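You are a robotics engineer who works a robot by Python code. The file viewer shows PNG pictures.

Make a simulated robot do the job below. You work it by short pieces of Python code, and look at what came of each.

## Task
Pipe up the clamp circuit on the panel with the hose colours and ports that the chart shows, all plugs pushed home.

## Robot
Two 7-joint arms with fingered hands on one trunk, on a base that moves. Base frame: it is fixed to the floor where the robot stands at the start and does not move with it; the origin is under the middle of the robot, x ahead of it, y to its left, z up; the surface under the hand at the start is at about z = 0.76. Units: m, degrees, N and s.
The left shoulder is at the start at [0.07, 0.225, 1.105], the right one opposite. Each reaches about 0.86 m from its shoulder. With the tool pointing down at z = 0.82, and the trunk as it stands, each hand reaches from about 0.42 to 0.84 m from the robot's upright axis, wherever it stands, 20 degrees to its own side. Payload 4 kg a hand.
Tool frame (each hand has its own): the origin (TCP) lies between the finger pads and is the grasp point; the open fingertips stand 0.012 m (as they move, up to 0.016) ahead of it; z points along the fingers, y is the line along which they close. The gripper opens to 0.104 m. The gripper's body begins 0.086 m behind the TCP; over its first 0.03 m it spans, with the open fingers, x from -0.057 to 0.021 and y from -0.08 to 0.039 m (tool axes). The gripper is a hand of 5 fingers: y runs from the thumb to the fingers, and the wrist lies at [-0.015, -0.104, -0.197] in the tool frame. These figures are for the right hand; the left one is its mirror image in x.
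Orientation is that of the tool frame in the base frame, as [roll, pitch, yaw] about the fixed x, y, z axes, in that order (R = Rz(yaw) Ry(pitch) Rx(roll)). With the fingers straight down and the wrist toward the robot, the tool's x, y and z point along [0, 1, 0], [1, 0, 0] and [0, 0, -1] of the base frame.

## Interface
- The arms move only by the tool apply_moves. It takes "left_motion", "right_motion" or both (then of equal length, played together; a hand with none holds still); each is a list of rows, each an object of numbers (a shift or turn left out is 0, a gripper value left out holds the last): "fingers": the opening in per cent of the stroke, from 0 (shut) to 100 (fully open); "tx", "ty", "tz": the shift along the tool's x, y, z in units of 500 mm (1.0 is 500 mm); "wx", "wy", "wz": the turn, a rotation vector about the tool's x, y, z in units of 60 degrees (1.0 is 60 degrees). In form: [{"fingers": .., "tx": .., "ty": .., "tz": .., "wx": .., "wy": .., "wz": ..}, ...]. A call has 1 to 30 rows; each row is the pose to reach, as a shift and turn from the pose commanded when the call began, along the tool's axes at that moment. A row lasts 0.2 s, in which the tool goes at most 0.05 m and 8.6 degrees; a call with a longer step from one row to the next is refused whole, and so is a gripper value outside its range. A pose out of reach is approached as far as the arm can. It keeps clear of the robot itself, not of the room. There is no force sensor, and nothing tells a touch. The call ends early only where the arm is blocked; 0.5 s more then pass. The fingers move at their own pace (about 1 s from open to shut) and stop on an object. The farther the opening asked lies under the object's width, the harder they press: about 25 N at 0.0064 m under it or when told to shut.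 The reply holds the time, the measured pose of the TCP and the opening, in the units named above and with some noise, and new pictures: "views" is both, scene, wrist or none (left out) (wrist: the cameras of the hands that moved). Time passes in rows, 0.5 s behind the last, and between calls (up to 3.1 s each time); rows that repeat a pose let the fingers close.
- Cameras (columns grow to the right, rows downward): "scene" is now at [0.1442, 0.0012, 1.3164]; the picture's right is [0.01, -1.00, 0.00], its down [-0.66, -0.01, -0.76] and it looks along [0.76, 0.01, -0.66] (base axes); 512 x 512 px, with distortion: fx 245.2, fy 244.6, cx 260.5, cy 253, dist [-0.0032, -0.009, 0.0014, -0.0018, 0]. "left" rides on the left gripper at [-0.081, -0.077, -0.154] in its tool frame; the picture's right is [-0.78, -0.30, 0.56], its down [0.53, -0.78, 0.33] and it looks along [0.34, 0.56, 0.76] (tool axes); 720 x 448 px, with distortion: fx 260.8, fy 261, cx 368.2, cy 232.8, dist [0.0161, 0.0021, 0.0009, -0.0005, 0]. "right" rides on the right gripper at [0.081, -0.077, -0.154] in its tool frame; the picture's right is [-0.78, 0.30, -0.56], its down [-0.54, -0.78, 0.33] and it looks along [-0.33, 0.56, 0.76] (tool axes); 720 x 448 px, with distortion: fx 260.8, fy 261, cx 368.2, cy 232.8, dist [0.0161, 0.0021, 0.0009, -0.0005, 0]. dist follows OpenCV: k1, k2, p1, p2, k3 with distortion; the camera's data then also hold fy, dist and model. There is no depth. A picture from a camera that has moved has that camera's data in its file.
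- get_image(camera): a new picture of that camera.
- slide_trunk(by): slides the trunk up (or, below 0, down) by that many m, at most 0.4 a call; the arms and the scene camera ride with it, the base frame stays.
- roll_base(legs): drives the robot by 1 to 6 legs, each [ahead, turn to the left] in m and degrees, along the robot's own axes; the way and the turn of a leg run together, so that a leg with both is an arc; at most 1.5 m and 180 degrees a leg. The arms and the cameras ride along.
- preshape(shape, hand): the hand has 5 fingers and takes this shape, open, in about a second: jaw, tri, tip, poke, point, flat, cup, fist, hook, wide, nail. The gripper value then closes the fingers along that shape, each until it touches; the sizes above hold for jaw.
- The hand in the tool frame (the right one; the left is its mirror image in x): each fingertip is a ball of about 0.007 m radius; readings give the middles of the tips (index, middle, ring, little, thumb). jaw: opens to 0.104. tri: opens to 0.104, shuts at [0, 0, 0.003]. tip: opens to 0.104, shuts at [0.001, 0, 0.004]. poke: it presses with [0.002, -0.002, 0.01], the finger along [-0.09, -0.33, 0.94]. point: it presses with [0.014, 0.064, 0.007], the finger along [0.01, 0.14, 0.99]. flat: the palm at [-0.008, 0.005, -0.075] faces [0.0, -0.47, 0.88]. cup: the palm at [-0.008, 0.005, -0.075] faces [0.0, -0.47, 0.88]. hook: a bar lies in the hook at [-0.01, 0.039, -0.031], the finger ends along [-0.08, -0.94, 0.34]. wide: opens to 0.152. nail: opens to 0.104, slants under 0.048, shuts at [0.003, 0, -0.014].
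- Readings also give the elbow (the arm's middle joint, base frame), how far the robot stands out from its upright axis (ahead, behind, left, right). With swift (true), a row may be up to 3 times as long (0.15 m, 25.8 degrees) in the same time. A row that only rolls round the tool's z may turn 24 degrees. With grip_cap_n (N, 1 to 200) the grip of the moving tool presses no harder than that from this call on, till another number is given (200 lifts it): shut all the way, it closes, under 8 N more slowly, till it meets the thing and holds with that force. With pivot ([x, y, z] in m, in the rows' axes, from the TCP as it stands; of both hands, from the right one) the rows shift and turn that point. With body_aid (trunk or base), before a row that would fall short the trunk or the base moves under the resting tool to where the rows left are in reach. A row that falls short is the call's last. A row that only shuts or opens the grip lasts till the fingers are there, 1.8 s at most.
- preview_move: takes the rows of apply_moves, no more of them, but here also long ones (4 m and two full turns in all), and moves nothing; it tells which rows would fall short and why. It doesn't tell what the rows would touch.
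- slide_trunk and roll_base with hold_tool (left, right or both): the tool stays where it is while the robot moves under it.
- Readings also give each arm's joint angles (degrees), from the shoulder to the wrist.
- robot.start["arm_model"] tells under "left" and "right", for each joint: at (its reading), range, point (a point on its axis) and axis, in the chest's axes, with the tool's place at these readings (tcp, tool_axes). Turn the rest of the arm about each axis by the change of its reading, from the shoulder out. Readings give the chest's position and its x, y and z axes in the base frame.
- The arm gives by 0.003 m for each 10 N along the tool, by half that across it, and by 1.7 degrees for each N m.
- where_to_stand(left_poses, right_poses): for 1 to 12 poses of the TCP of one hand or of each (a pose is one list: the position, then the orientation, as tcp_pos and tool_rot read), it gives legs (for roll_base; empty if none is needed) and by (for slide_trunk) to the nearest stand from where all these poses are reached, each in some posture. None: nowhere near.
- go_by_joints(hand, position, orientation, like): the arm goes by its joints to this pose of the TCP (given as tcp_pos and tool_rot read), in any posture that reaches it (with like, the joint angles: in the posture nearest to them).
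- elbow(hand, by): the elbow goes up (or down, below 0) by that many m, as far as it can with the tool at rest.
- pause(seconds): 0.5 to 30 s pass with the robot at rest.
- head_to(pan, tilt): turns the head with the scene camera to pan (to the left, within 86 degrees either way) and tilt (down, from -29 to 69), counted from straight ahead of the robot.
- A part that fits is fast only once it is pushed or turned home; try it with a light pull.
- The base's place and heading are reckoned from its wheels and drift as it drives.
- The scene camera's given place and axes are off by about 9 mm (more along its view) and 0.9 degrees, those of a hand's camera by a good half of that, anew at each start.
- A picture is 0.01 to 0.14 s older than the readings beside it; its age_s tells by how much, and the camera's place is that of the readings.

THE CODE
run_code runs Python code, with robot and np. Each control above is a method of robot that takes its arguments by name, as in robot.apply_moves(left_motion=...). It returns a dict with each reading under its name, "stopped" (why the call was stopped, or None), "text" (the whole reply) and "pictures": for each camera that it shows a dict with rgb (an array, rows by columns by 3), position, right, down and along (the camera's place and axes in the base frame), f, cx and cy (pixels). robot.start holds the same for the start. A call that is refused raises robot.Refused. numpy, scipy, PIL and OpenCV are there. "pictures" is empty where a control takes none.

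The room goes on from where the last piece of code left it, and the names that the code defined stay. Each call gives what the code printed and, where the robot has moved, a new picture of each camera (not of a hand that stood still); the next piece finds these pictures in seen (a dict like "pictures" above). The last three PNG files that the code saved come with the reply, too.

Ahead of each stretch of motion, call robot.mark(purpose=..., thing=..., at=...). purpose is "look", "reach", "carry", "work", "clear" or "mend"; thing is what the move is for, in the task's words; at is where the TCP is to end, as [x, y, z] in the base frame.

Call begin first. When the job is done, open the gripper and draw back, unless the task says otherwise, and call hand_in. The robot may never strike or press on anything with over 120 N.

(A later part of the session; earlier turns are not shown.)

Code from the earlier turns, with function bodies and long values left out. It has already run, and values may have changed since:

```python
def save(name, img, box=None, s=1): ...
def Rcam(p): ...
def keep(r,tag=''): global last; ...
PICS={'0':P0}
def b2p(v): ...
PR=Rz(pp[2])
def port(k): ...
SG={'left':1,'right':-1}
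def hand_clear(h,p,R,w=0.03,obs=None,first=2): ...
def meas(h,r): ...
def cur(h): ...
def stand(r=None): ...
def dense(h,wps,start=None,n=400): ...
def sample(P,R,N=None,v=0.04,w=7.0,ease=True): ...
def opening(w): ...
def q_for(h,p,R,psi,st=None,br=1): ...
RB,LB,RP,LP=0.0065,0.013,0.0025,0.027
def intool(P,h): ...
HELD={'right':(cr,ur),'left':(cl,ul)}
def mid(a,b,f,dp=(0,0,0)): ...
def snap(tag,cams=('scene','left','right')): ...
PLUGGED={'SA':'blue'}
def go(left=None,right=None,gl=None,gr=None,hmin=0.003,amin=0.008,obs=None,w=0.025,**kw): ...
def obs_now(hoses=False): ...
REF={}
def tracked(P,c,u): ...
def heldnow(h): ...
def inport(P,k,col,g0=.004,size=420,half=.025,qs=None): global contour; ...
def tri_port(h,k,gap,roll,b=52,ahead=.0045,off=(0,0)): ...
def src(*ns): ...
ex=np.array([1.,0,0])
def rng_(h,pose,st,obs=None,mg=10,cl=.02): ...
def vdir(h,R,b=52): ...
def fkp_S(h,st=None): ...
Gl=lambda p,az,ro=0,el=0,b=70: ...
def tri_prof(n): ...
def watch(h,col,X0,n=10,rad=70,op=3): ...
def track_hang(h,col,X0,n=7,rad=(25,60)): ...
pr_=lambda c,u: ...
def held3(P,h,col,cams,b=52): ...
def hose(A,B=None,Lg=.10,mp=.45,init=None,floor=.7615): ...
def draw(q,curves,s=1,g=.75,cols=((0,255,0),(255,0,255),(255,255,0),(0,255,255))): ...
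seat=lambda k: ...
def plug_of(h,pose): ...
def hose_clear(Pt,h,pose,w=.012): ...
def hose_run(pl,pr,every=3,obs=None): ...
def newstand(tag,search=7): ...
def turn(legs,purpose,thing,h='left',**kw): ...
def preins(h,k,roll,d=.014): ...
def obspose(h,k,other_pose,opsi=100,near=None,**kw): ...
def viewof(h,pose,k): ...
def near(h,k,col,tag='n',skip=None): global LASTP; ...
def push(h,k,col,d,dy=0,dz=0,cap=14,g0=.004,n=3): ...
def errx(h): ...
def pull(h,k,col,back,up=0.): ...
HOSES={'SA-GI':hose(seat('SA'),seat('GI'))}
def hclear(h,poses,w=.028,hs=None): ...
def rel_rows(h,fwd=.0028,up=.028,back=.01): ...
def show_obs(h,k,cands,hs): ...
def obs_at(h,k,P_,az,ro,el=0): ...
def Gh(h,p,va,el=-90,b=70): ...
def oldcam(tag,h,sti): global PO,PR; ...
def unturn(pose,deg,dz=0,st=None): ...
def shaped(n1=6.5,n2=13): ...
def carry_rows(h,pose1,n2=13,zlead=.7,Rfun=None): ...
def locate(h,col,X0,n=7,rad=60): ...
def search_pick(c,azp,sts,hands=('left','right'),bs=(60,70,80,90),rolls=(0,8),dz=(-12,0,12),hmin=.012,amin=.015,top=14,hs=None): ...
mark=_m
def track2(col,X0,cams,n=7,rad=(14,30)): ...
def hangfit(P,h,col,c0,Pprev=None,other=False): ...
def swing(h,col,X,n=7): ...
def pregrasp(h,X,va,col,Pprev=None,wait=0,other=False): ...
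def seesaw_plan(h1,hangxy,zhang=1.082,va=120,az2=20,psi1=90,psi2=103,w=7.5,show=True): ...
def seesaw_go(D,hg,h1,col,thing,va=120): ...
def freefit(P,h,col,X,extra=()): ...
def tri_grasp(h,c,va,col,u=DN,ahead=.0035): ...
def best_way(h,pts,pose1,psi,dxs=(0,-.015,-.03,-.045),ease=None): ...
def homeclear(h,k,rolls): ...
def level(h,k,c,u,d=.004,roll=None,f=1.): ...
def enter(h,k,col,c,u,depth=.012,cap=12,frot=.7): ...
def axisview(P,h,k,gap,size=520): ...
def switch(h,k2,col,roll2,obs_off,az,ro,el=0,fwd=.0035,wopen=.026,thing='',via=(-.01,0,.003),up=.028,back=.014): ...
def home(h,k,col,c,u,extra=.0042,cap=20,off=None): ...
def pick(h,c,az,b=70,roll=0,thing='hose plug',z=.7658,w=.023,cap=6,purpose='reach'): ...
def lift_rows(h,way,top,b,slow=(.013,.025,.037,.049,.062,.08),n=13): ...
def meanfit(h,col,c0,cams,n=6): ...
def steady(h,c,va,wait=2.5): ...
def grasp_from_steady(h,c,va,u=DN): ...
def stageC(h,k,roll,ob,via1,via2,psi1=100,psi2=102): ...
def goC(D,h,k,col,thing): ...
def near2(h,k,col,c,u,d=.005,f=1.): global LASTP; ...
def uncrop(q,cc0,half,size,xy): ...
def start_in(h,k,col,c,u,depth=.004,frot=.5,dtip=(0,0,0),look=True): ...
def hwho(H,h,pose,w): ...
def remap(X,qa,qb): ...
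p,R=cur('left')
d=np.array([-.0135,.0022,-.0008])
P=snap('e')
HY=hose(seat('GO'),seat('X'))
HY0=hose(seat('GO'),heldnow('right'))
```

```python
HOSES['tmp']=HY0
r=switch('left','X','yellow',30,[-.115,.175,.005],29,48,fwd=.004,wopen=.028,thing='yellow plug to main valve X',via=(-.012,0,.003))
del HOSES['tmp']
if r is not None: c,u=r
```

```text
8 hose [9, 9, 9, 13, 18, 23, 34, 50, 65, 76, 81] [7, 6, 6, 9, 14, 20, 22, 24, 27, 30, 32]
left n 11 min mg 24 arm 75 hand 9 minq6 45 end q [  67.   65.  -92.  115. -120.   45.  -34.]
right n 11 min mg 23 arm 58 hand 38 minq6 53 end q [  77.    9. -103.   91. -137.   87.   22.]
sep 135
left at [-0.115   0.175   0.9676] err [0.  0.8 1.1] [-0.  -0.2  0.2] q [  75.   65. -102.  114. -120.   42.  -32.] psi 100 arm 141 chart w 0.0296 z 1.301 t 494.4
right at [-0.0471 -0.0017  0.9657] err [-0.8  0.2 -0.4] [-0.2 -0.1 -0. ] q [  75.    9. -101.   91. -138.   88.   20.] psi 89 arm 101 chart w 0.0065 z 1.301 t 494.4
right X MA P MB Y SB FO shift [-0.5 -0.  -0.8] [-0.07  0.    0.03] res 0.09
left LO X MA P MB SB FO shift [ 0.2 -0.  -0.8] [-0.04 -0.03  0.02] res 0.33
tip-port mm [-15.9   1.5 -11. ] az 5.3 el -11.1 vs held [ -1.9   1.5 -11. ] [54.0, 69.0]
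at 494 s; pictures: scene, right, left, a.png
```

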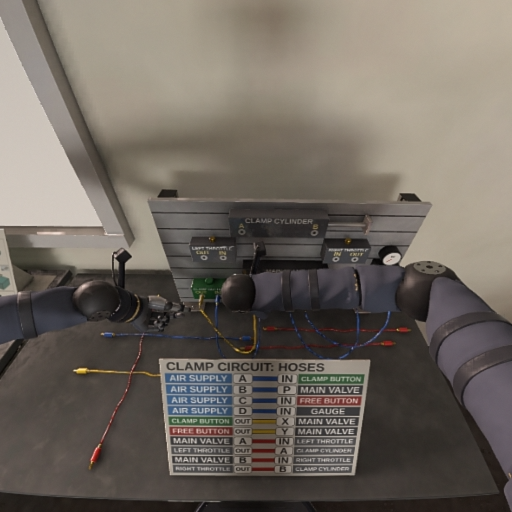

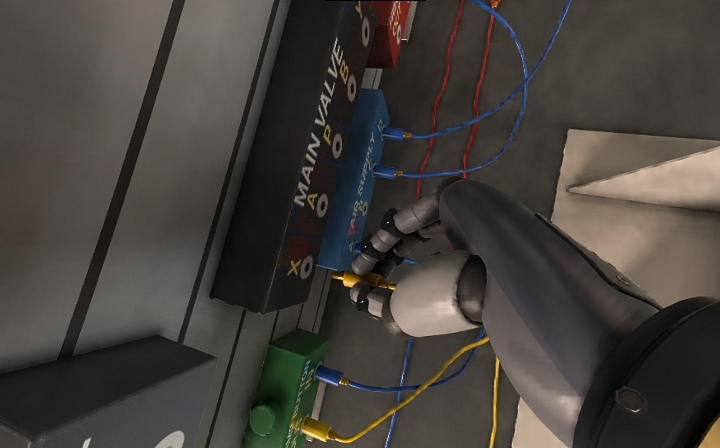

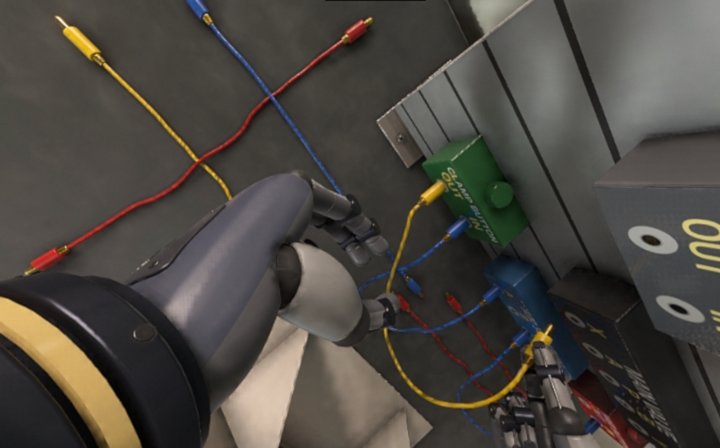

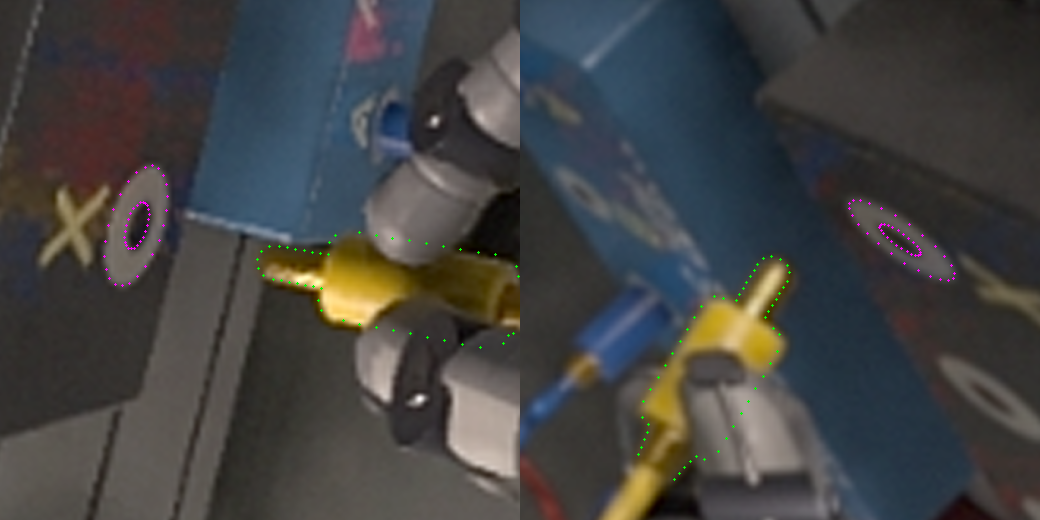

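```python
p,R=cur('right');ct=R.T@(c-p);ut=R.T@u;print(ct*1e3,ut,'z0',(ct[2]-ct[0]*ut[2]/ut[0])*1e3,'b',np.degrees(np.arctan2(ut[0],ut[2])))
ft=np.array(last['right_fingertips']);print(ft[[0,1,4]],last['right_grip_width'])
for f in ft[[0,1,4]]:
    d=f-ct;s=d@ut;r=d-s*ut;vv=np.cross(ut,[0,1,0]);print('s %.1f y %.1f v %.1f dist %.1f'%(s*1e3,r[1]*1e3,r@vv*1e3,np.linalg.norm(r)*1e3),vv)
```

```text
[-1.5622  3.8715  9.2774] [0.6104 0.0376 0.7912] z0 11.302397624723893 b 37.64872154182949
[[ 0.0079  0.009   0.0029]
 [-0.0084  0.0133  0.0047]
 [ 0.001  -0.0087  0.0036]] 0.0065
s 0.9 y 5.1 v -11.4 dist 12.5 [-0.7912  0.      0.6104]
s -7.4 y 9.7 v 2.6 dist 10.1 [-0.7912  0.      0.6104]
s -3.4 y -12.4 v -5.5 dist 13.6 [-0.7912  0.      0.6104]
at 494 s; pictures: none, as the robot has not moved
```

```python
r=near2('right','X','yellow',c,u,d=.005)
if r is not None:
    c,u=r;p,R=cur('right');ct=R.T@(c-p);ut=R.T@u;print(ct*1e3,ut,'z0',(ct[2]-ct[0]*ut[2]/ut[0])*1e3,'b',np.degrees(np.arctan2(ut[0],ut[2])))
    print([last['right_fingertips'][i] for i in(0,1,4)])
```

```text
right at [-0.0385 -0.0003  0.9704] err [-0.9  1.2 -1. ] [0.2 0.  0. ] q [  73.    6. -104.   90. -149.   92.   31.] psi 90 arm 72 chart w 0.0076 z 1.301 t 495.9
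track [ 0.2 -0.4  0.1] ncc 0.97
track [ 0.  -0.   0.1] ncc 0.98
ball-port mm [-7.9  1.  -1.3] az 0.5 el -2.9 [51.0, 65.0]
[-2.2376  3.4533  9.4225] [0.5886 0.0474 0.807 ] z0 12.490636115175292 b 36.10375606648662
[[0.0079, 0.009, 0.0029], [-0.0086, 0.013, 0.0036], [0.001, -0.0087, 0.0036]]
at 496 s; pictures: scene, right, a.png
```

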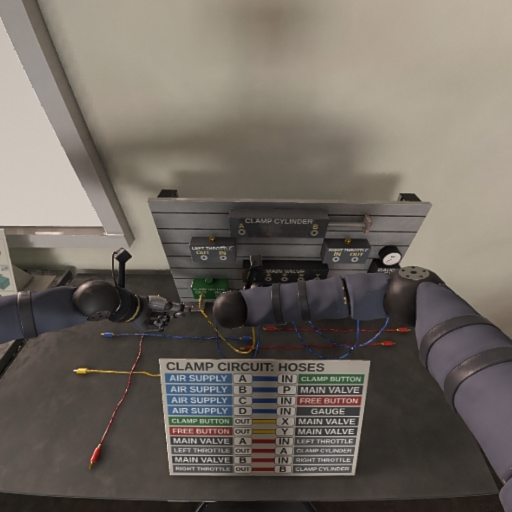

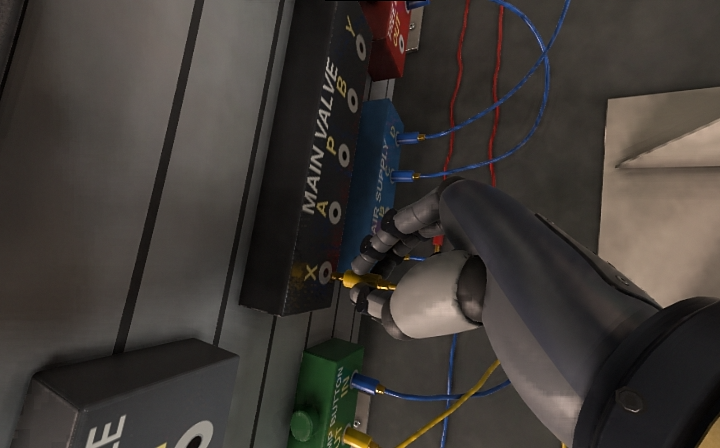

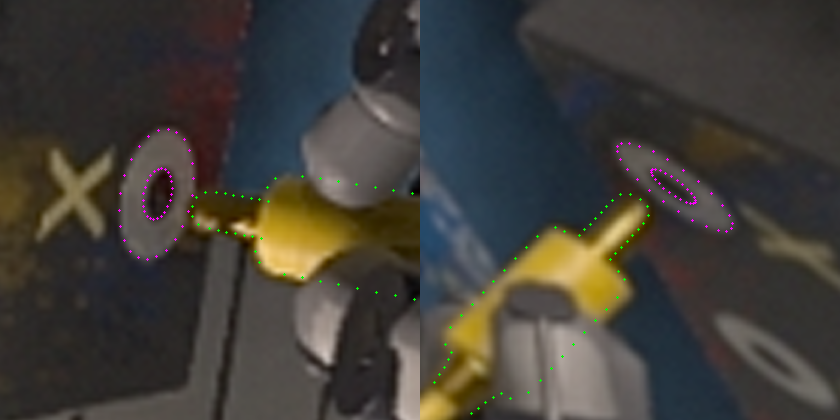

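```python
r=start_in('right','X','yellow',c,u,depth=.0055,frot=.7,dtip=(0,.0002,-.0004))
c,u=r;print([last['right_fingertips'][i] for i in(0,1,4)])
```

```text
right at [-0.0279 -0.0011  0.971 ] err [-1.6 -0.2 -1.3] [0.1 0.2 0.1] q [  74.    6. -104.   88. -150.   90.   31.] psi 91 arm 73 chart w 0.0079 z 1.301 t 497.1
track [-0.3 -0.3  0. ] ncc 0.96
track [-0.   0.   0.1] ncc 0.94
X gap 10.3 az 1.8 el -1.5 centre off [-0.7  0.8] [40.0, 51.0]
track [-0.3 -0.3  0. ] ncc 0.96
track [-0.   0.   0.1] ncc 0.94
[[0.0079, 0.009, 0.0029], [-0.0086, 0.013, 0.0036], [0.001, -0.0087, 0.0036]]
at 497 s; pictures: scene, right, a.png
```

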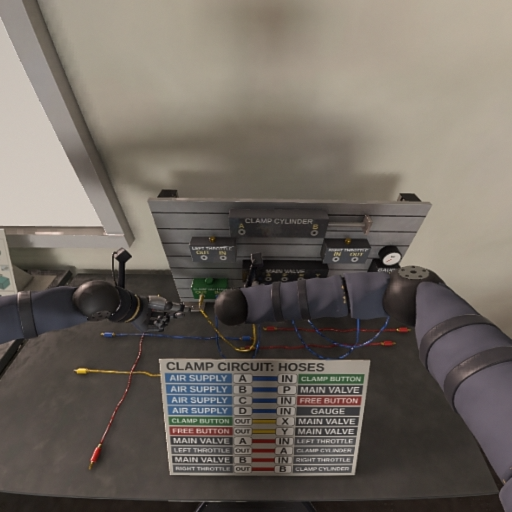

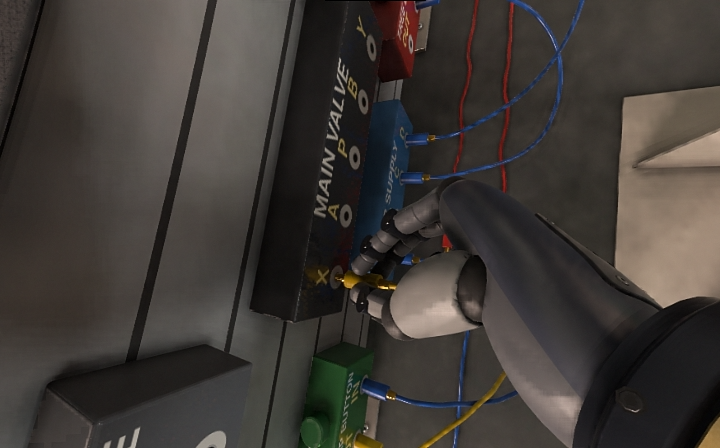

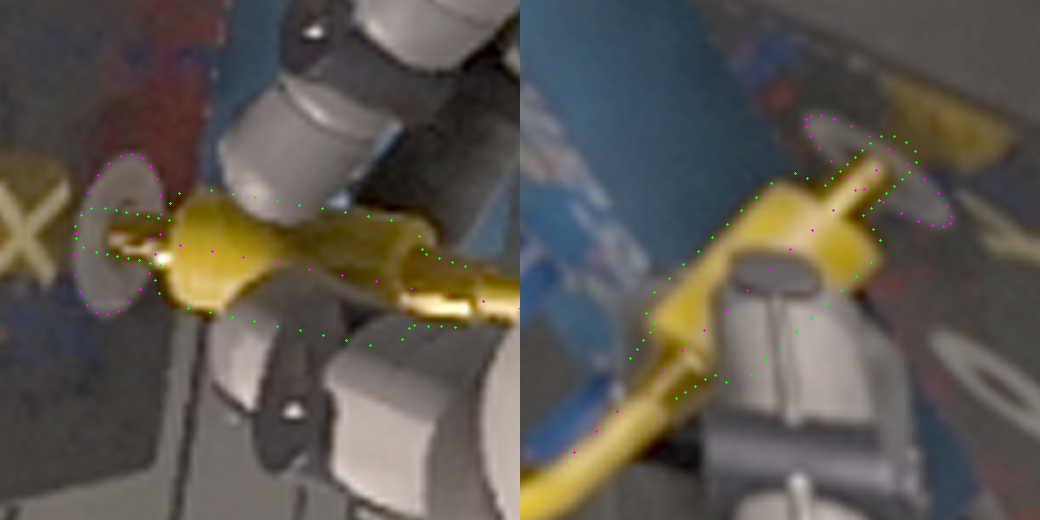

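```python
c,u=push('right','X','yellow',.0058,.0004,-.0004,cap=7,g0=.005,n=3)
print([last['right_fingertips'][i] for i in(0,1,4)]);K=port('X');save('a.png',axisview(PICS['e'],'right','X',max(0,K[0]-c[0]-LB)))
p,R=cur('right');ct=R.T@(c-p);ut=R.T@u;print(ct*1e3,ut,'z0',(ct[2]-ct[0]*ut[2]/ut[0])*1e3,'b',np.degrees(np.arctan2(ut[0],ut[2])))
```

```text
right at [-0.0221 -0.0007  0.9706] err [-2.2  0.6 -0.6] [0.2 0.3 0.3] q [  74.    6. -104.   87. -149.   90.   30.] psi 91 arm 75 chart w 0.0074 z 1.300 t 498.0
track [-0.3 -0.7 -0. ] ncc 0.96
track [-0.  -0.1  0.3] ncc 0.88
X gap 5.9 az 1.9 el -1.3 centre off [-0.7  0.5] [29.0, 41.0]
[[0.0084, 0.0083, 0.0023], [-0.0086, 0.013, 0.0036], [0.0015, -0.0079, 0.0015]]
track [-0.3 -0.7 -0. ] ncc 0.96
track [-0.  -0.2  0.3] ncc 0.88
[-3.5044  3.8747  6.3407] [0.5665 0.0275 0.8236] z0 11.43548495654759 b 34.52163444705536
at 498 s; pictures: scene, right, a.png
```

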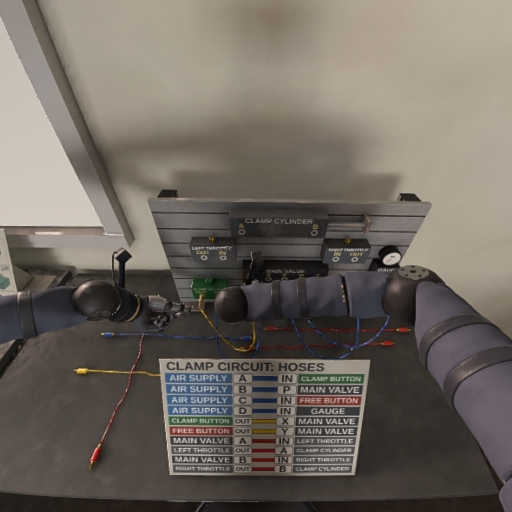

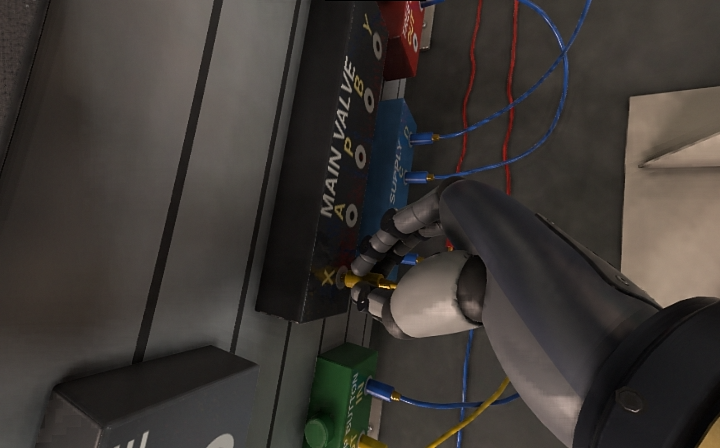

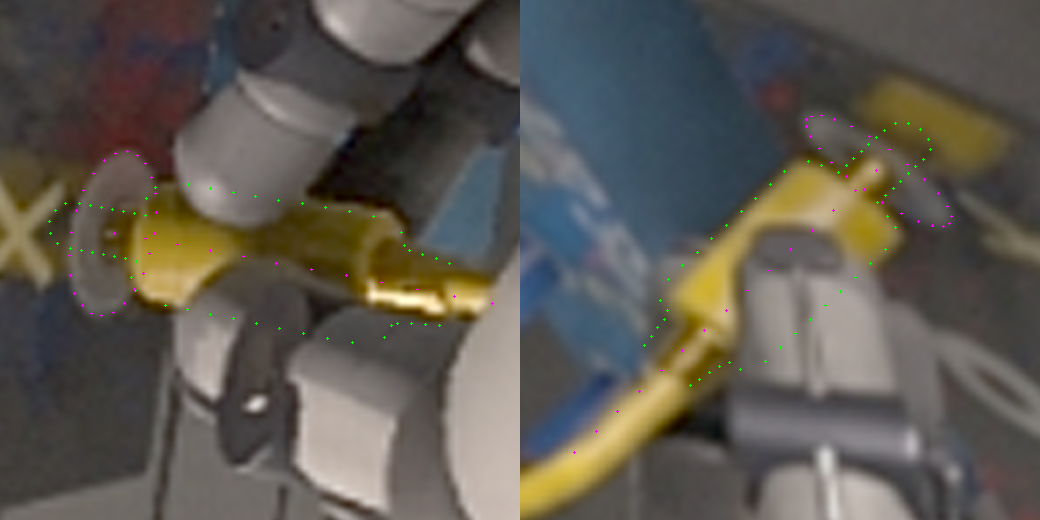

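```python
p,R=cur('right');t=tri_port('right','X',.0055,30,off=(-.0003,.0003))
rows=[(p-[.001,0,0],R)]*2+sample(*dense('right',[t],start=(p-[.001,0,0],R)),w=7,v=.01,N=3,ease=False)
mark('mend','re-grip the yellow plug at main valve X',t[0])
ok=go(right=rows,gr=opening(.026),hmin=-.004,grip_cap_n=7,w=.02)
P=snap('e');c,u,im=inport(P,'X','yellow',g0=.0055,size=520,half=.03);save('a.png',im)
def inhand_now(h,c,u):
    p,R=meas(h,last);p=b2p(p);R=PR.T@R;pc,Rc=cur(h);p=(p+pc)/2;ct=R.T@(c-p);ut=R.T@u
    print('in hand',(ct*1e3).round(1),'z0 %.1f b %.1f yaw %.1f'%((ct[2]-ct[0]*ut[2]/ut[0])*1e3,np.degrees(np.arctan2(abs(ut[0]),ut[2])),np.degrees(np.arcsin(ut[1]))),[last[h+'_fingertips'][i] for i in(0,1,4)])
inhand_now('right',c,u)
```

```text
right at [-0.0252 -0.0017  0.9653] err [ 0.3 -0.5  1.3] [ 0.1 -0.2 -0.2] q [  76.    9.  -99.   85. -135.   85.   15.] psi 89 arm 122 chart w 0.0286 z 1.302 t 499.6
track [ 0.  -0.2 -0. ] ncc 0.86
track [-0.1  0.2 -0.2] ncc 0.82
X gap 6.3 az 0.2 el 1.7 centre off [-0.1 -0.6] [51.0, 32.0]
in hand [1.8 0.3 7. ] z0 5.7 b 53.1 yaw -1.1 [[0.0089, 0.0208, 0.0038], [-0.0084, 0.0195, 0.0031], [0.0, -0.0204, 0.0027]]
at 500 s; pictures: scene, right, a.png
```

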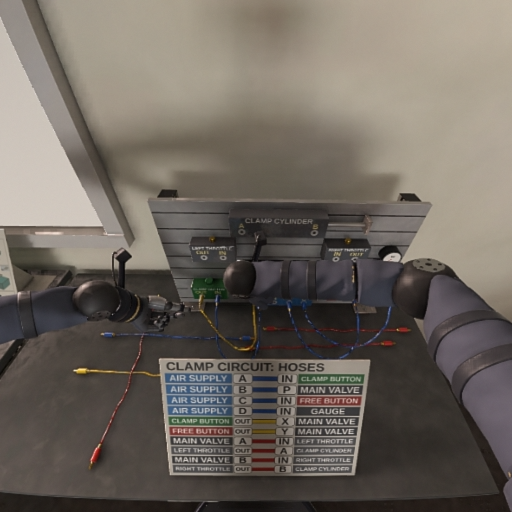

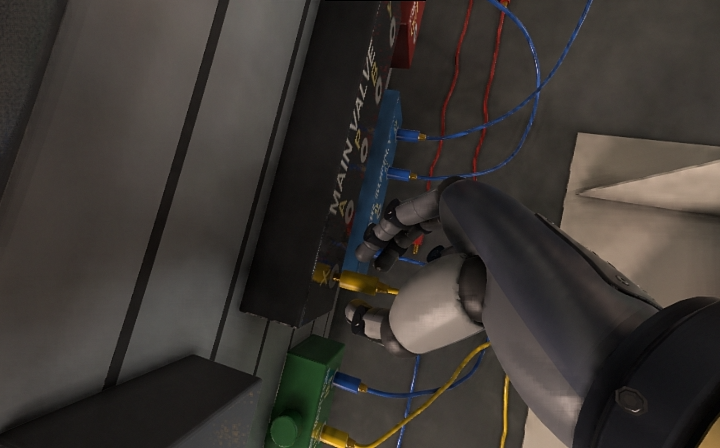

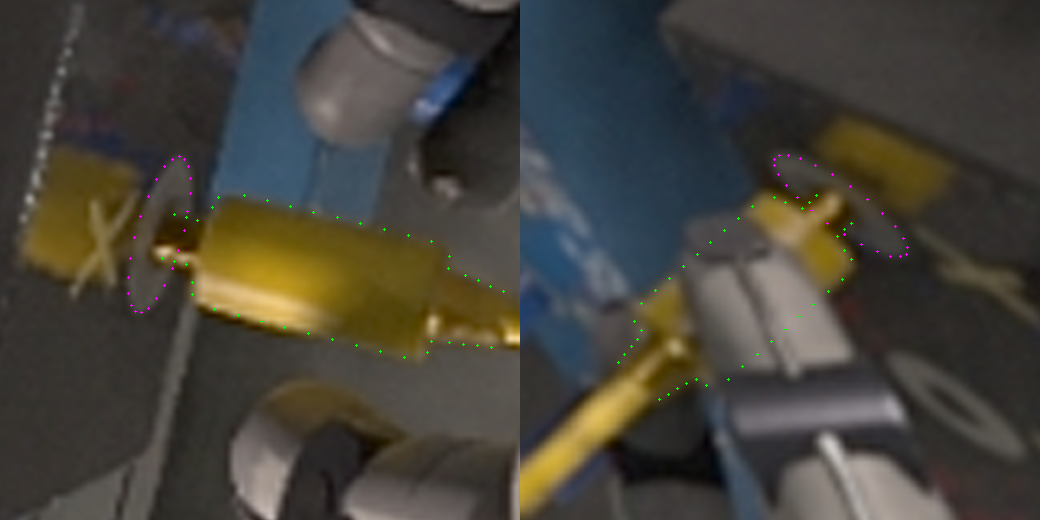

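```python
p,R=cur('right');v=vdir('right',R);t=(p-.002*v-.001*ex,R)
mark('work','push yellow plug home in main valve X',p+[.012,0,0])
ok=go(right=[t]*4,gr=[opening(.024),0,0,0],hmin=-.006,grip_cap_n=10,w=.013);print([last['right_fingertips'][i] for i in(0,1,4)])
if ok and .007<last['right_grip_width']<.015:
    c,u=home('right','X','yellow',c,u,extra=.0065,cap=24)
    inhand_now('right',c,u)
```

```text
right at [-0.0262 -0.0007  0.9636] err [ 1.  -1.3  1. ] [ 0.1 -0.2 -0.1] q [  76.    8. -100.   85. -135.   85.   15.] psi 89 arm 120 chart w 0.0078 z 1.302 t 501.7
[[0.0083, 0.0108, 0.0045], [-0.0094, 0.0094, 0.0042], [-0.0005, -0.0124, 0.0024]]
right at [-0.0134 -0.0002  0.9633] err [-11.2  -1.1   1.2] [ 0.1  0.2 -0.1] q [  76.    8.  -99.   83. -135.   85.   14.] psi 89 arm 119 chart w 0.0057 z 1.301 t 502.9
track [-0.3 -0.2 -0.1] ncc 0.89
track [0.5 0.2 0.1] ncc 0.87
X gap 6.0 az 5.4 el 1.7 centre off [-2.  -0.6] [37.0, 30.0]
track [-0.3 -0.2 -0. ] ncc 0.89
track [0.5 0.2 0.1] ncc 0.87
in hand [-0.6  2.1  0.8] z0 1.3 b 50.9 yaw -5.7 [[0.0101, 0.0106, 0.0059], [-0.0118, 0.0038, 0.0014], [-0.0006, -0.0092, 0.001]]
at 503 s; pictures: scene, right, a.png
```

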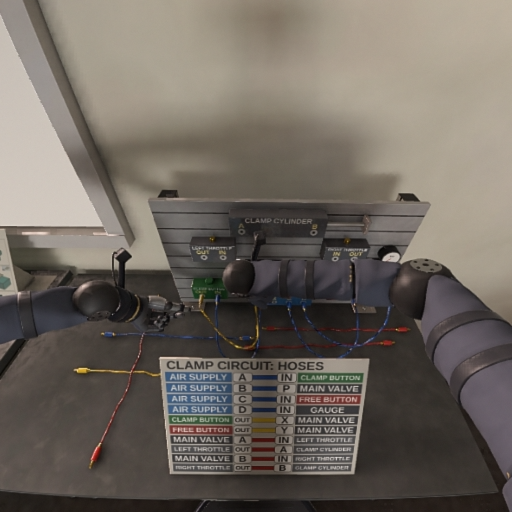

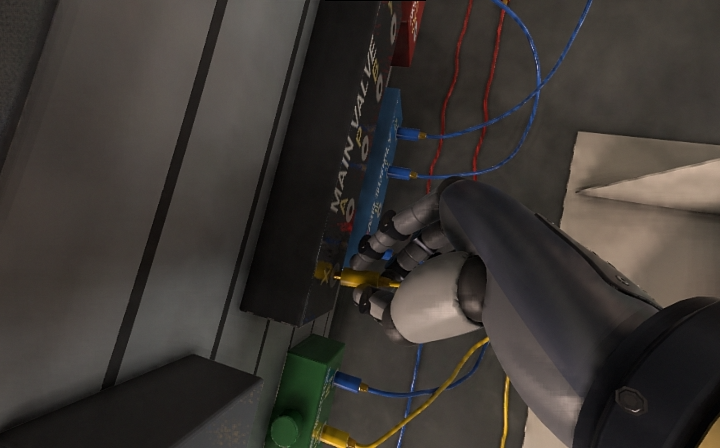

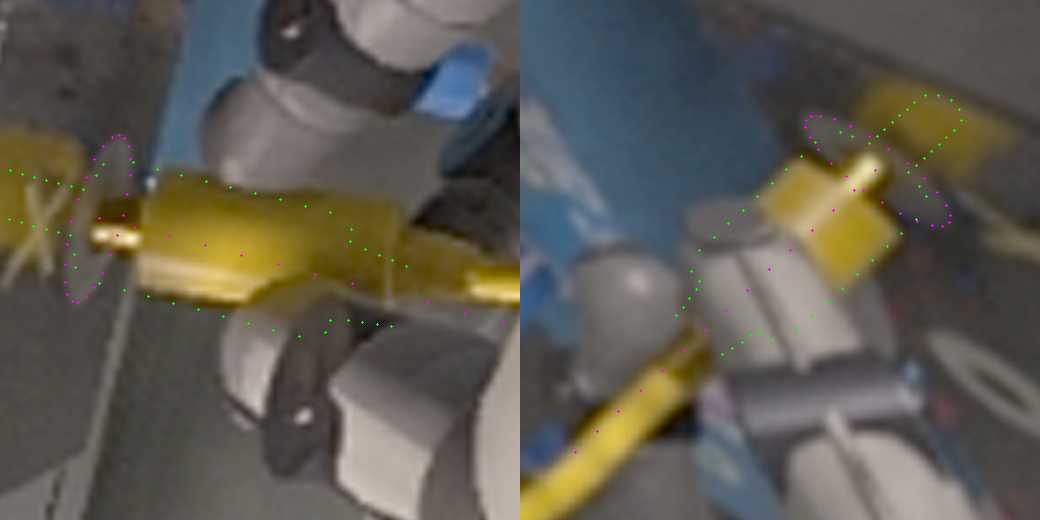

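```python
def toolpose_cam(P,h,q):
    m=intool(P,h);Rt=Rcam(q)@Rcam(m).T;return q['position']-Rt@m['position'],Rt
def inhand_cam(P,h,c,u,q=None):
    q=q or tracked(P,c,u)[0 if REF['h']==h else 1];p,R=toolpose_cam(P,h,q);ct=R.T@(c-p);ut=R.T@u;ft=np.array(last[h+'_fingertips'])[[0,1,4]]
    vv=SG[h]*np.cross(ut,[0,1,0]);vv/=np.linalg.norm(vv);vv=vv*np.sign(-vv[2]);d=ft-ct
    print('in hand',(ct*1e3).round(1),'z0 %.1f b %.1f yaw %.1f'%((ct[2]-ct[0]*ut[2]/ut[0])*1e3,np.degrees(np.arctan2(abs(ut[0]),ut[2])),np.degrees(np.arcsin(ut[1]))),'tips(i,m,t) s',(d@ut*1e3).round(1),'v',(d@vv*1e3).round(1),'y',(d[:,1]*1e3).round(1),'hand-cmd',((p-cur(h)[0])*1e3).round(1))
    return ct,ut,p,R
inhand_cam(PICS['e'],'right',c,u)
p,R=cur('right');t=tri_port('right','X',.006,30,b=60,ahead=.003,off=(.0008,-.0002))
print(t[0],hand_clear('right',t[0]+[.008,0,0],t[1],.013,obs_now()),q_for('right',*t,90))
```

```text
track [-0.2 -0.2 -0.1] ncc 0.87
track [0.5 0.2 0.2] ncc 0.86
in hand [3.6 1.  4.5] z0 1.6 b 50.8 yaw -5.6 tips(i,m,t) s [  5.  -14.1  -4.4] v [ 3.  -7.3  0.1] y [  9.6   2.8 -10.2] hand-cmd [-11.2  -1.6   0.4]
[-0.0238 -0.0008  0.9651] (np.float64(0.0036397459621556154), 'mv', np.int64(2)) [  77.428     8.4356  -98.2922   80.2209 -126.653    82.4101    4.8489]
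at 503 s; pictures: none, as the robot has not moved
```

```python
t=tri_port('right','X',.006,30,b=60,ahead=.003,off=(.0009,-.0005))
r1=(p+[-.006,0,0],R);r2=(p+[-.0115,0,.0002],R)
mark('mend','re-grip the yellow plug at main valve X',t[0])
ok=go(right=[r1,r2,r2,mid(r2,t,.5),t,t],gr=[0,0,opening(.022),opening(.024),opening(.024),opening(.024)],hmin=-.012,grip_cap_n=7,w=.013)
P=snap('e');c,u,im=inport(P,'X','yellow',g0=.0055,size=520,half=.03);save('a.png',im);_=inhand_cam(P,'right',c,u)
```

```text
right at [-0.0238 -0.0007  0.9648] err [ 0.1 -0.8 -0.5] [ 0.2 -0.1 -0.1] q [  76.    9.  -97.   82. -128.   83.    5.] psi 89 arm 109 cyl w 0.0235 z 1.300 t 505.0
track [-0.4 -0.2 -0.1] ncc 0.46
track [0.  0.  0.1] ncc 0.76
X gap 6.0 az 1.8 el 0.2 centre off [-0.7  0.1] [50.0, 34.0]
track [-0.4 -0.2 -0.1] ncc 0.46
track [ 0.  -0.1  0.1] ncc 0.75
in hand [ 4.4 -0.6  4.1] z0 1.4 b 59.2 yaw -1.6 tips(i,m,t) s [  3.4 -11.3  -3.6] v [ 2.7 -6.1 -1.3] y [ 19.9  19.2 -19.9] hand-cmd [-1.  -1.2 -1.3]
at 505 s; pictures: scene, right, a.png
```

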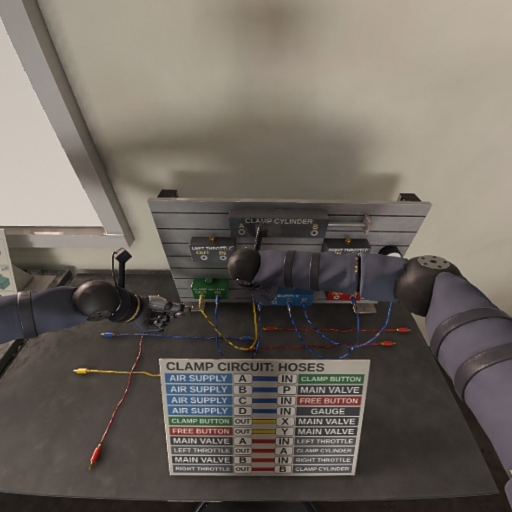

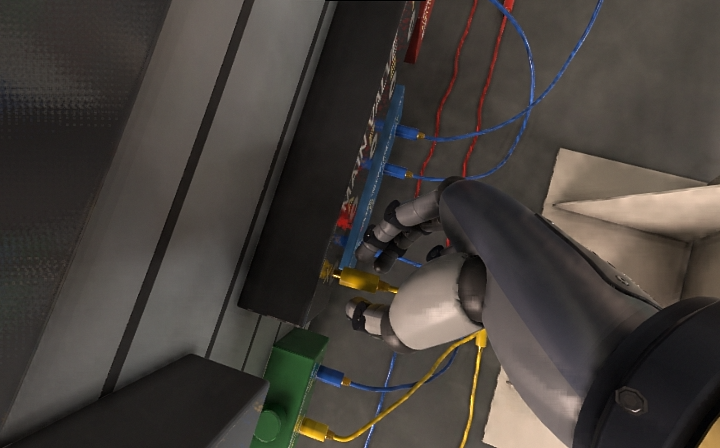

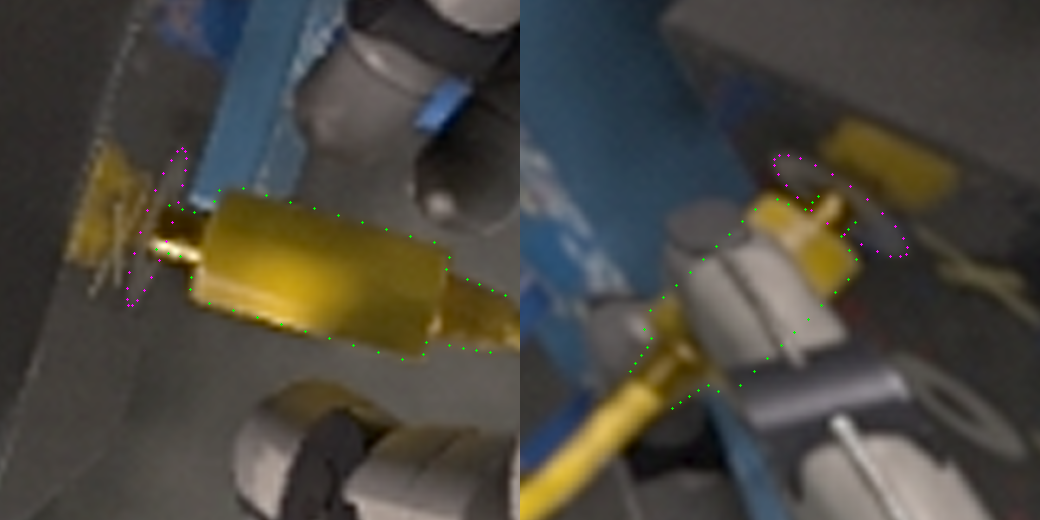

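```python
p,R=cur('right');v=vdir('right',R,60);t=(p+.0014*v+.0012*ex,R)
mark('work','push yellow plug home in main valve X',p+[.012,0,0])
ok=go(right=[t]*4,gr=[opening(.022),0,0,0],hmin=-.006,grip_cap_n=16,w=.013)
P=snap('e');c,u,im=inport(P,'X','yellow',g0=.0055,size=520,half=.03);save('a.png',axisview(P,'right','X',.006));_=inhand_cam(P,'right',c,u)
```

```text
right at [-0.0226 -0.0014  0.966 ] err [ 0.2  0.2 -1.2] [ 0.2 -0.2 -0.1] q [  77.    9.  -97.   82. -128.   83.    5.] psi 89 arm 108 cyl w 0.0069 z 1.300 t 506.7
track [-0.3  0.  -0.1] ncc 0.39
track [-0.3 -0.1  0.1] ncc 0.75
X gap 6.0 az 2.7 el 0.6 centre off [-1.1 -0.1] [40.0, 32.0]
track [-0.3  0.  -0.1] ncc 0.39
track [-0.3 -0.1  0.1] ncc 0.75
track [-0.3  0.  -0.1] ncc 0.39
track [-0.3 -0.2  0.1] ncc 0.74
in hand [2.9 0.6 3.7] z0 2.0 b 59.1 yaw -2.5 tips(i,m,t) s [  5.1 -10.3  -2.1] v [ 2.7 -6.7 -0.8] y [ 10.5  10.5 -11.8] hand-cmd [-0.8 -0.1 -1.7]
at 507 s; pictures: scene, right, a.png
```

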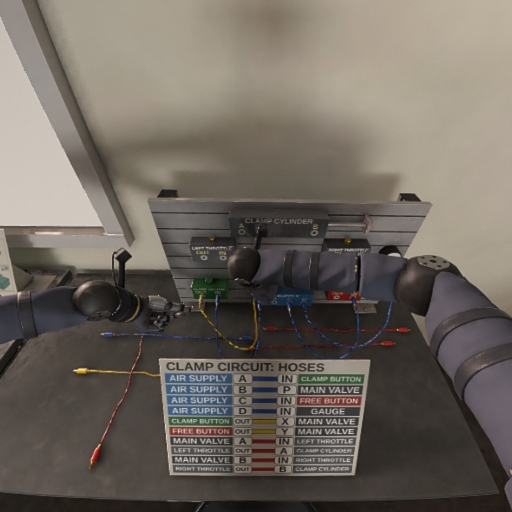

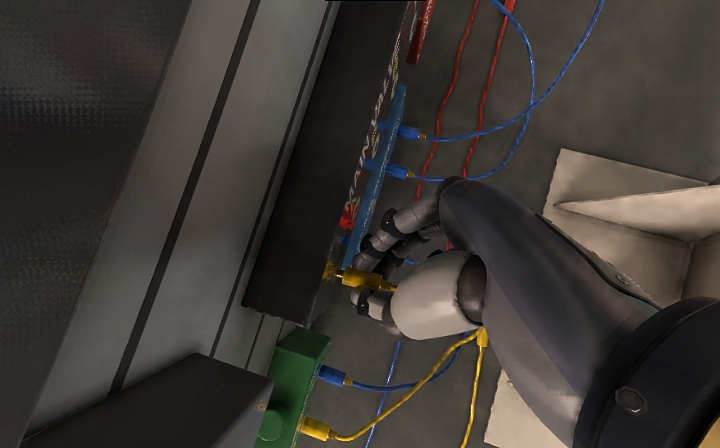

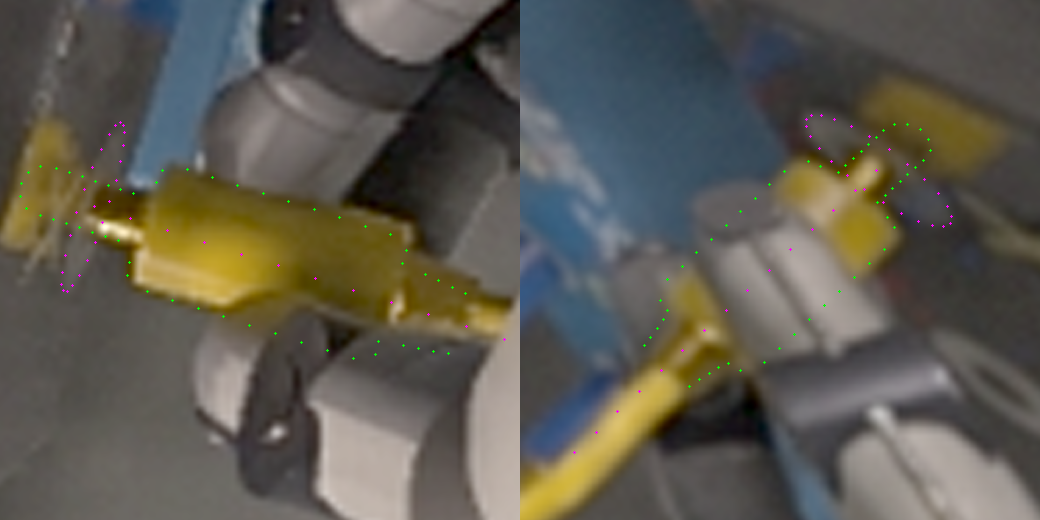

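```python
p,R=cur('right');o=np.array([0,.0014,-.0002])
rows=[(p+o*g+d*ex,R) for g,d in((1,.0005),(1,.003),(1,.006),(1.1,.009))]
ok=go(right=rows,gr=0,grip_cap_n=20,hmin=-.012,w=.013)
P=snap('e');c,u,im=inport(P,'X','yellow',g0=.003);save('a.png',axisview(P,'right','X',max(0,K[0]-c[0]-LB)));_=inhand_cam(P,'right',c,u)
```

```text
right at [-0.0136  0.0002  0.9658] err [-6.5 -0.2 -0.2] [ 0.1  0.2 -0.1] q [  77.    8.  -97.   80. -127.   83.    4.] psi 89 arm 105 cyl w 0.0069 z 1.302 t 508.0
track [-0.   0.1 -0.1] ncc 0.35
track [ 0.   0.1 -0.1] ncc 0.80
X gap 4.9 az 2.2 el 0.5 centre off [-0.7 -0.1] [36.0, 32.0]
track [-0.   0.1 -0.2] ncc 0.35
track [ 0.   0.1 -0.1] ncc 0.80
track [-0.   0.1 -0.1] ncc 0.35
track [ 0.   0.1 -0.1] ncc 0.80
in hand [1.3 1.  3.1] z0 2.3 b 59.4 yaw -2.2 tips(i,m,t) s [ 6.  -8.6 -1.3] v [ 2.7 -6.4 -2.4] y [  9.6  10.1 -10.7] hand-cmd [-7.  -0.9 -1. ]
at 508 s; pictures: scene, right, a.png
```

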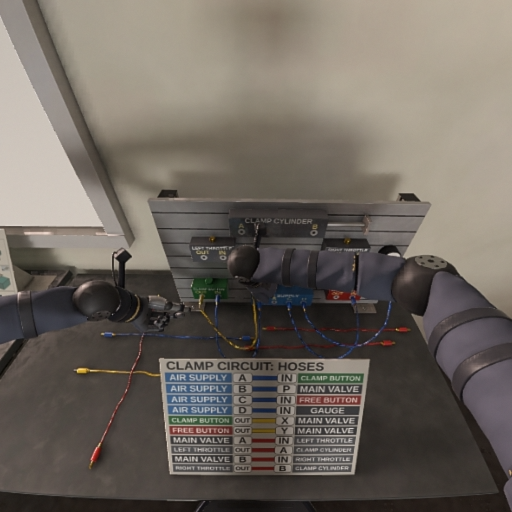

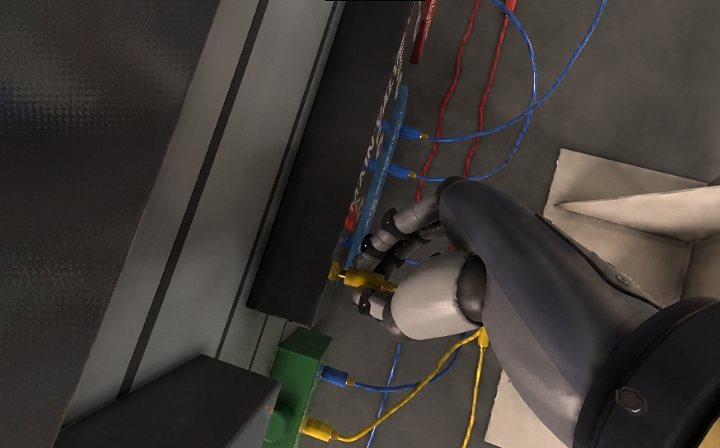

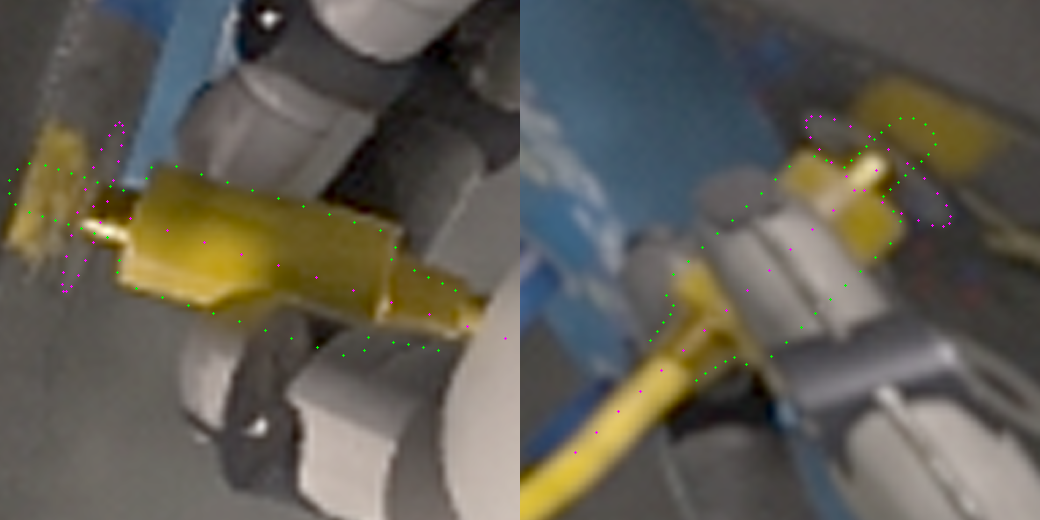

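```python
c,u=push('right','X','yellow',.004,.0008,-.0009,cap=24,g0=.001,n=3)
save('a.png',axisview(PICS['e'],'right','X',max(0,K[0]-c[0]-LB)));_=inhand_cam(PICS['e'],'right',c,u)
```

```text
right at [-0.0096  0.001   0.9649] err [-6.2 -1.   0.5] [ 0.2  0.1 -0.1] q [  77.    8.  -97.   79. -127.   82.    4.] psi 89 arm 102 cyl w 0.0066 z 1.302 t 509.0
track [0.4 0.4 0.3] ncc 0.24
track [ 0.2  0.3 -0.4] ncc 0.65
X gap 1.4 az 2.5 el 2.2 centre off [-0.5 -0.7] [24.0, 23.0]
track [0.4 0.4 0.3] ncc 0.24
track [ 0.2  0.3 -0.4] ncc 0.65
track [0.4 0.4 0.3] ncc 0.24
track [ 0.2  0.3 -0.4] ncc 0.65
in hand [0.1 1.5 2.9] z0 2.8 b 60.7 yaw -3.3 tips(i,m,t) s [ 6.  -9.8 -0.9] v [ 2.3 -5.5  0.2] y [  9.6   8.5 -11. ] hand-cmd [-6.3 -1.4 -0.1]
at 509 s; pictures: scene, right, a.png
```

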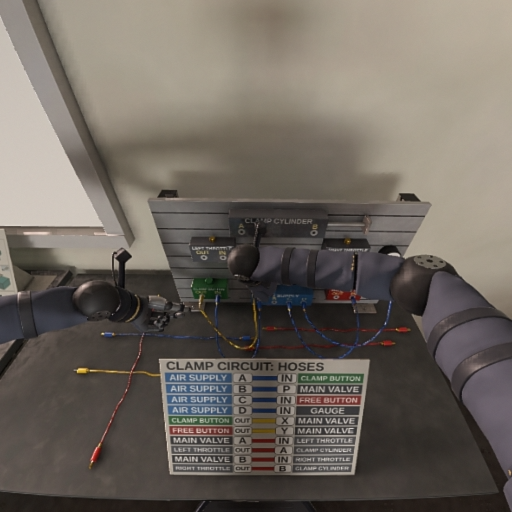

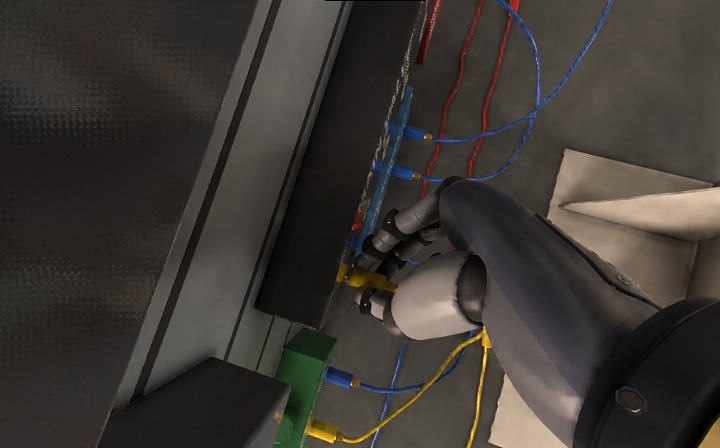

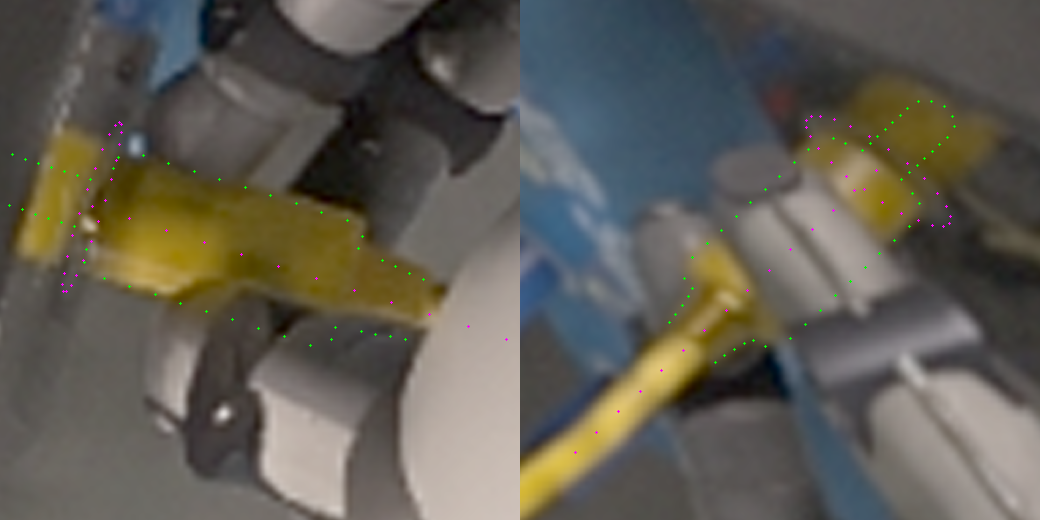

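```python
c,u=push('right','X','yellow',.003,.0006,0,cap=24,g0=.0,n=2)
save('a.png',axisview(PICS['e'],'right','X',0));_=inhand_cam(PICS['e'],'right',c,u)
```

```text
right at [-0.0066  0.0016  0.9649] err [-7.4 -1.2  0.1] [ 0.1  0.2 -0.2] q [  77.    8.  -97.   78. -127.   82.    3.] psi 89 arm 99 cyl w 0.0071 z 1.300 t 509.7
track [-0.7  0.2  0.3] ncc 0.26
track [ 0.5  0.2 -0.6] ncc 0.32
X gap 0.6 az 1.7 el 3.0 centre off [-0.1 -0.8] [23.0, 19.0]
track [-0.7  0.2  0.3] ncc 0.26
track [ 0.5  0.2 -0.6] ncc 0.32
track [-0.7  0.2  0.3] ncc 0.26
track [ 0.5  0.2 -0.6] ncc 0.32
in hand [-0.2  1.7  3. ] z0 3.1 b 61.8 yaw -3.0 tips(i,m,t) s [ 6.3 -9.7 -0.7] v [ 2.4 -5.1  0.5] y [  9.4   8.3 -11.2] hand-cmd [-8.4 -1.6  0.1]
at 510 s; pictures: scene, a.png
```

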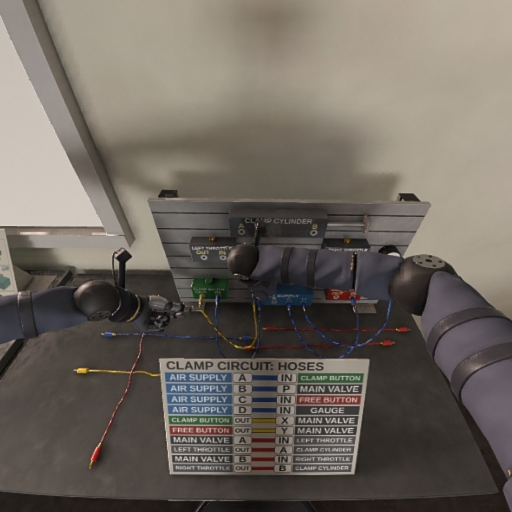

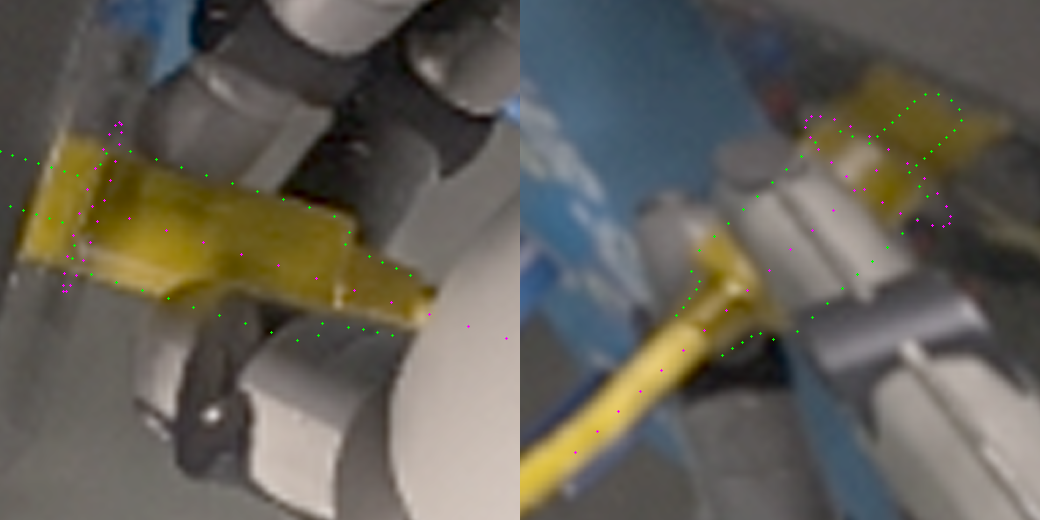

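```python
p,R=cur('right');d=np.array([-.012,-.0012,.0003]);mark('work','light pull on the plug',p+d)
ok=go(right=[(p+d*f,R) for f in(.45,.8,1)],gr=0,hmin=-.012)
P=snap('e');c,u,im=inport(P,'X','yellow',g0=.001);save('a.png',axisview(P,'right','X',0))
```

```text
right at [-0.0186  0.0004  0.9652] err [ 2.  -0.2 -0.6] [ 0.2 -0.3 -0.1] q [  77.    9.  -97.   80. -128.   83.    5.] psi 89 arm 103 cyl w 0.0062 z 1.300 t 510.8
track [ 0.4 -0.2  0.4] ncc 0.30
track [-0.6 -0.1  0.1] ncc 0.72
X gap 0.6 az 2.4 el -1.2 centre off [-0.4  0.4] [25.0, 21.0]
track [ 0.4 -0.2  0.4] ncc 0.31
track [-0.6 -0.1  0.1] ncc 0.73
at 511 s; pictures: scene, a.png
```

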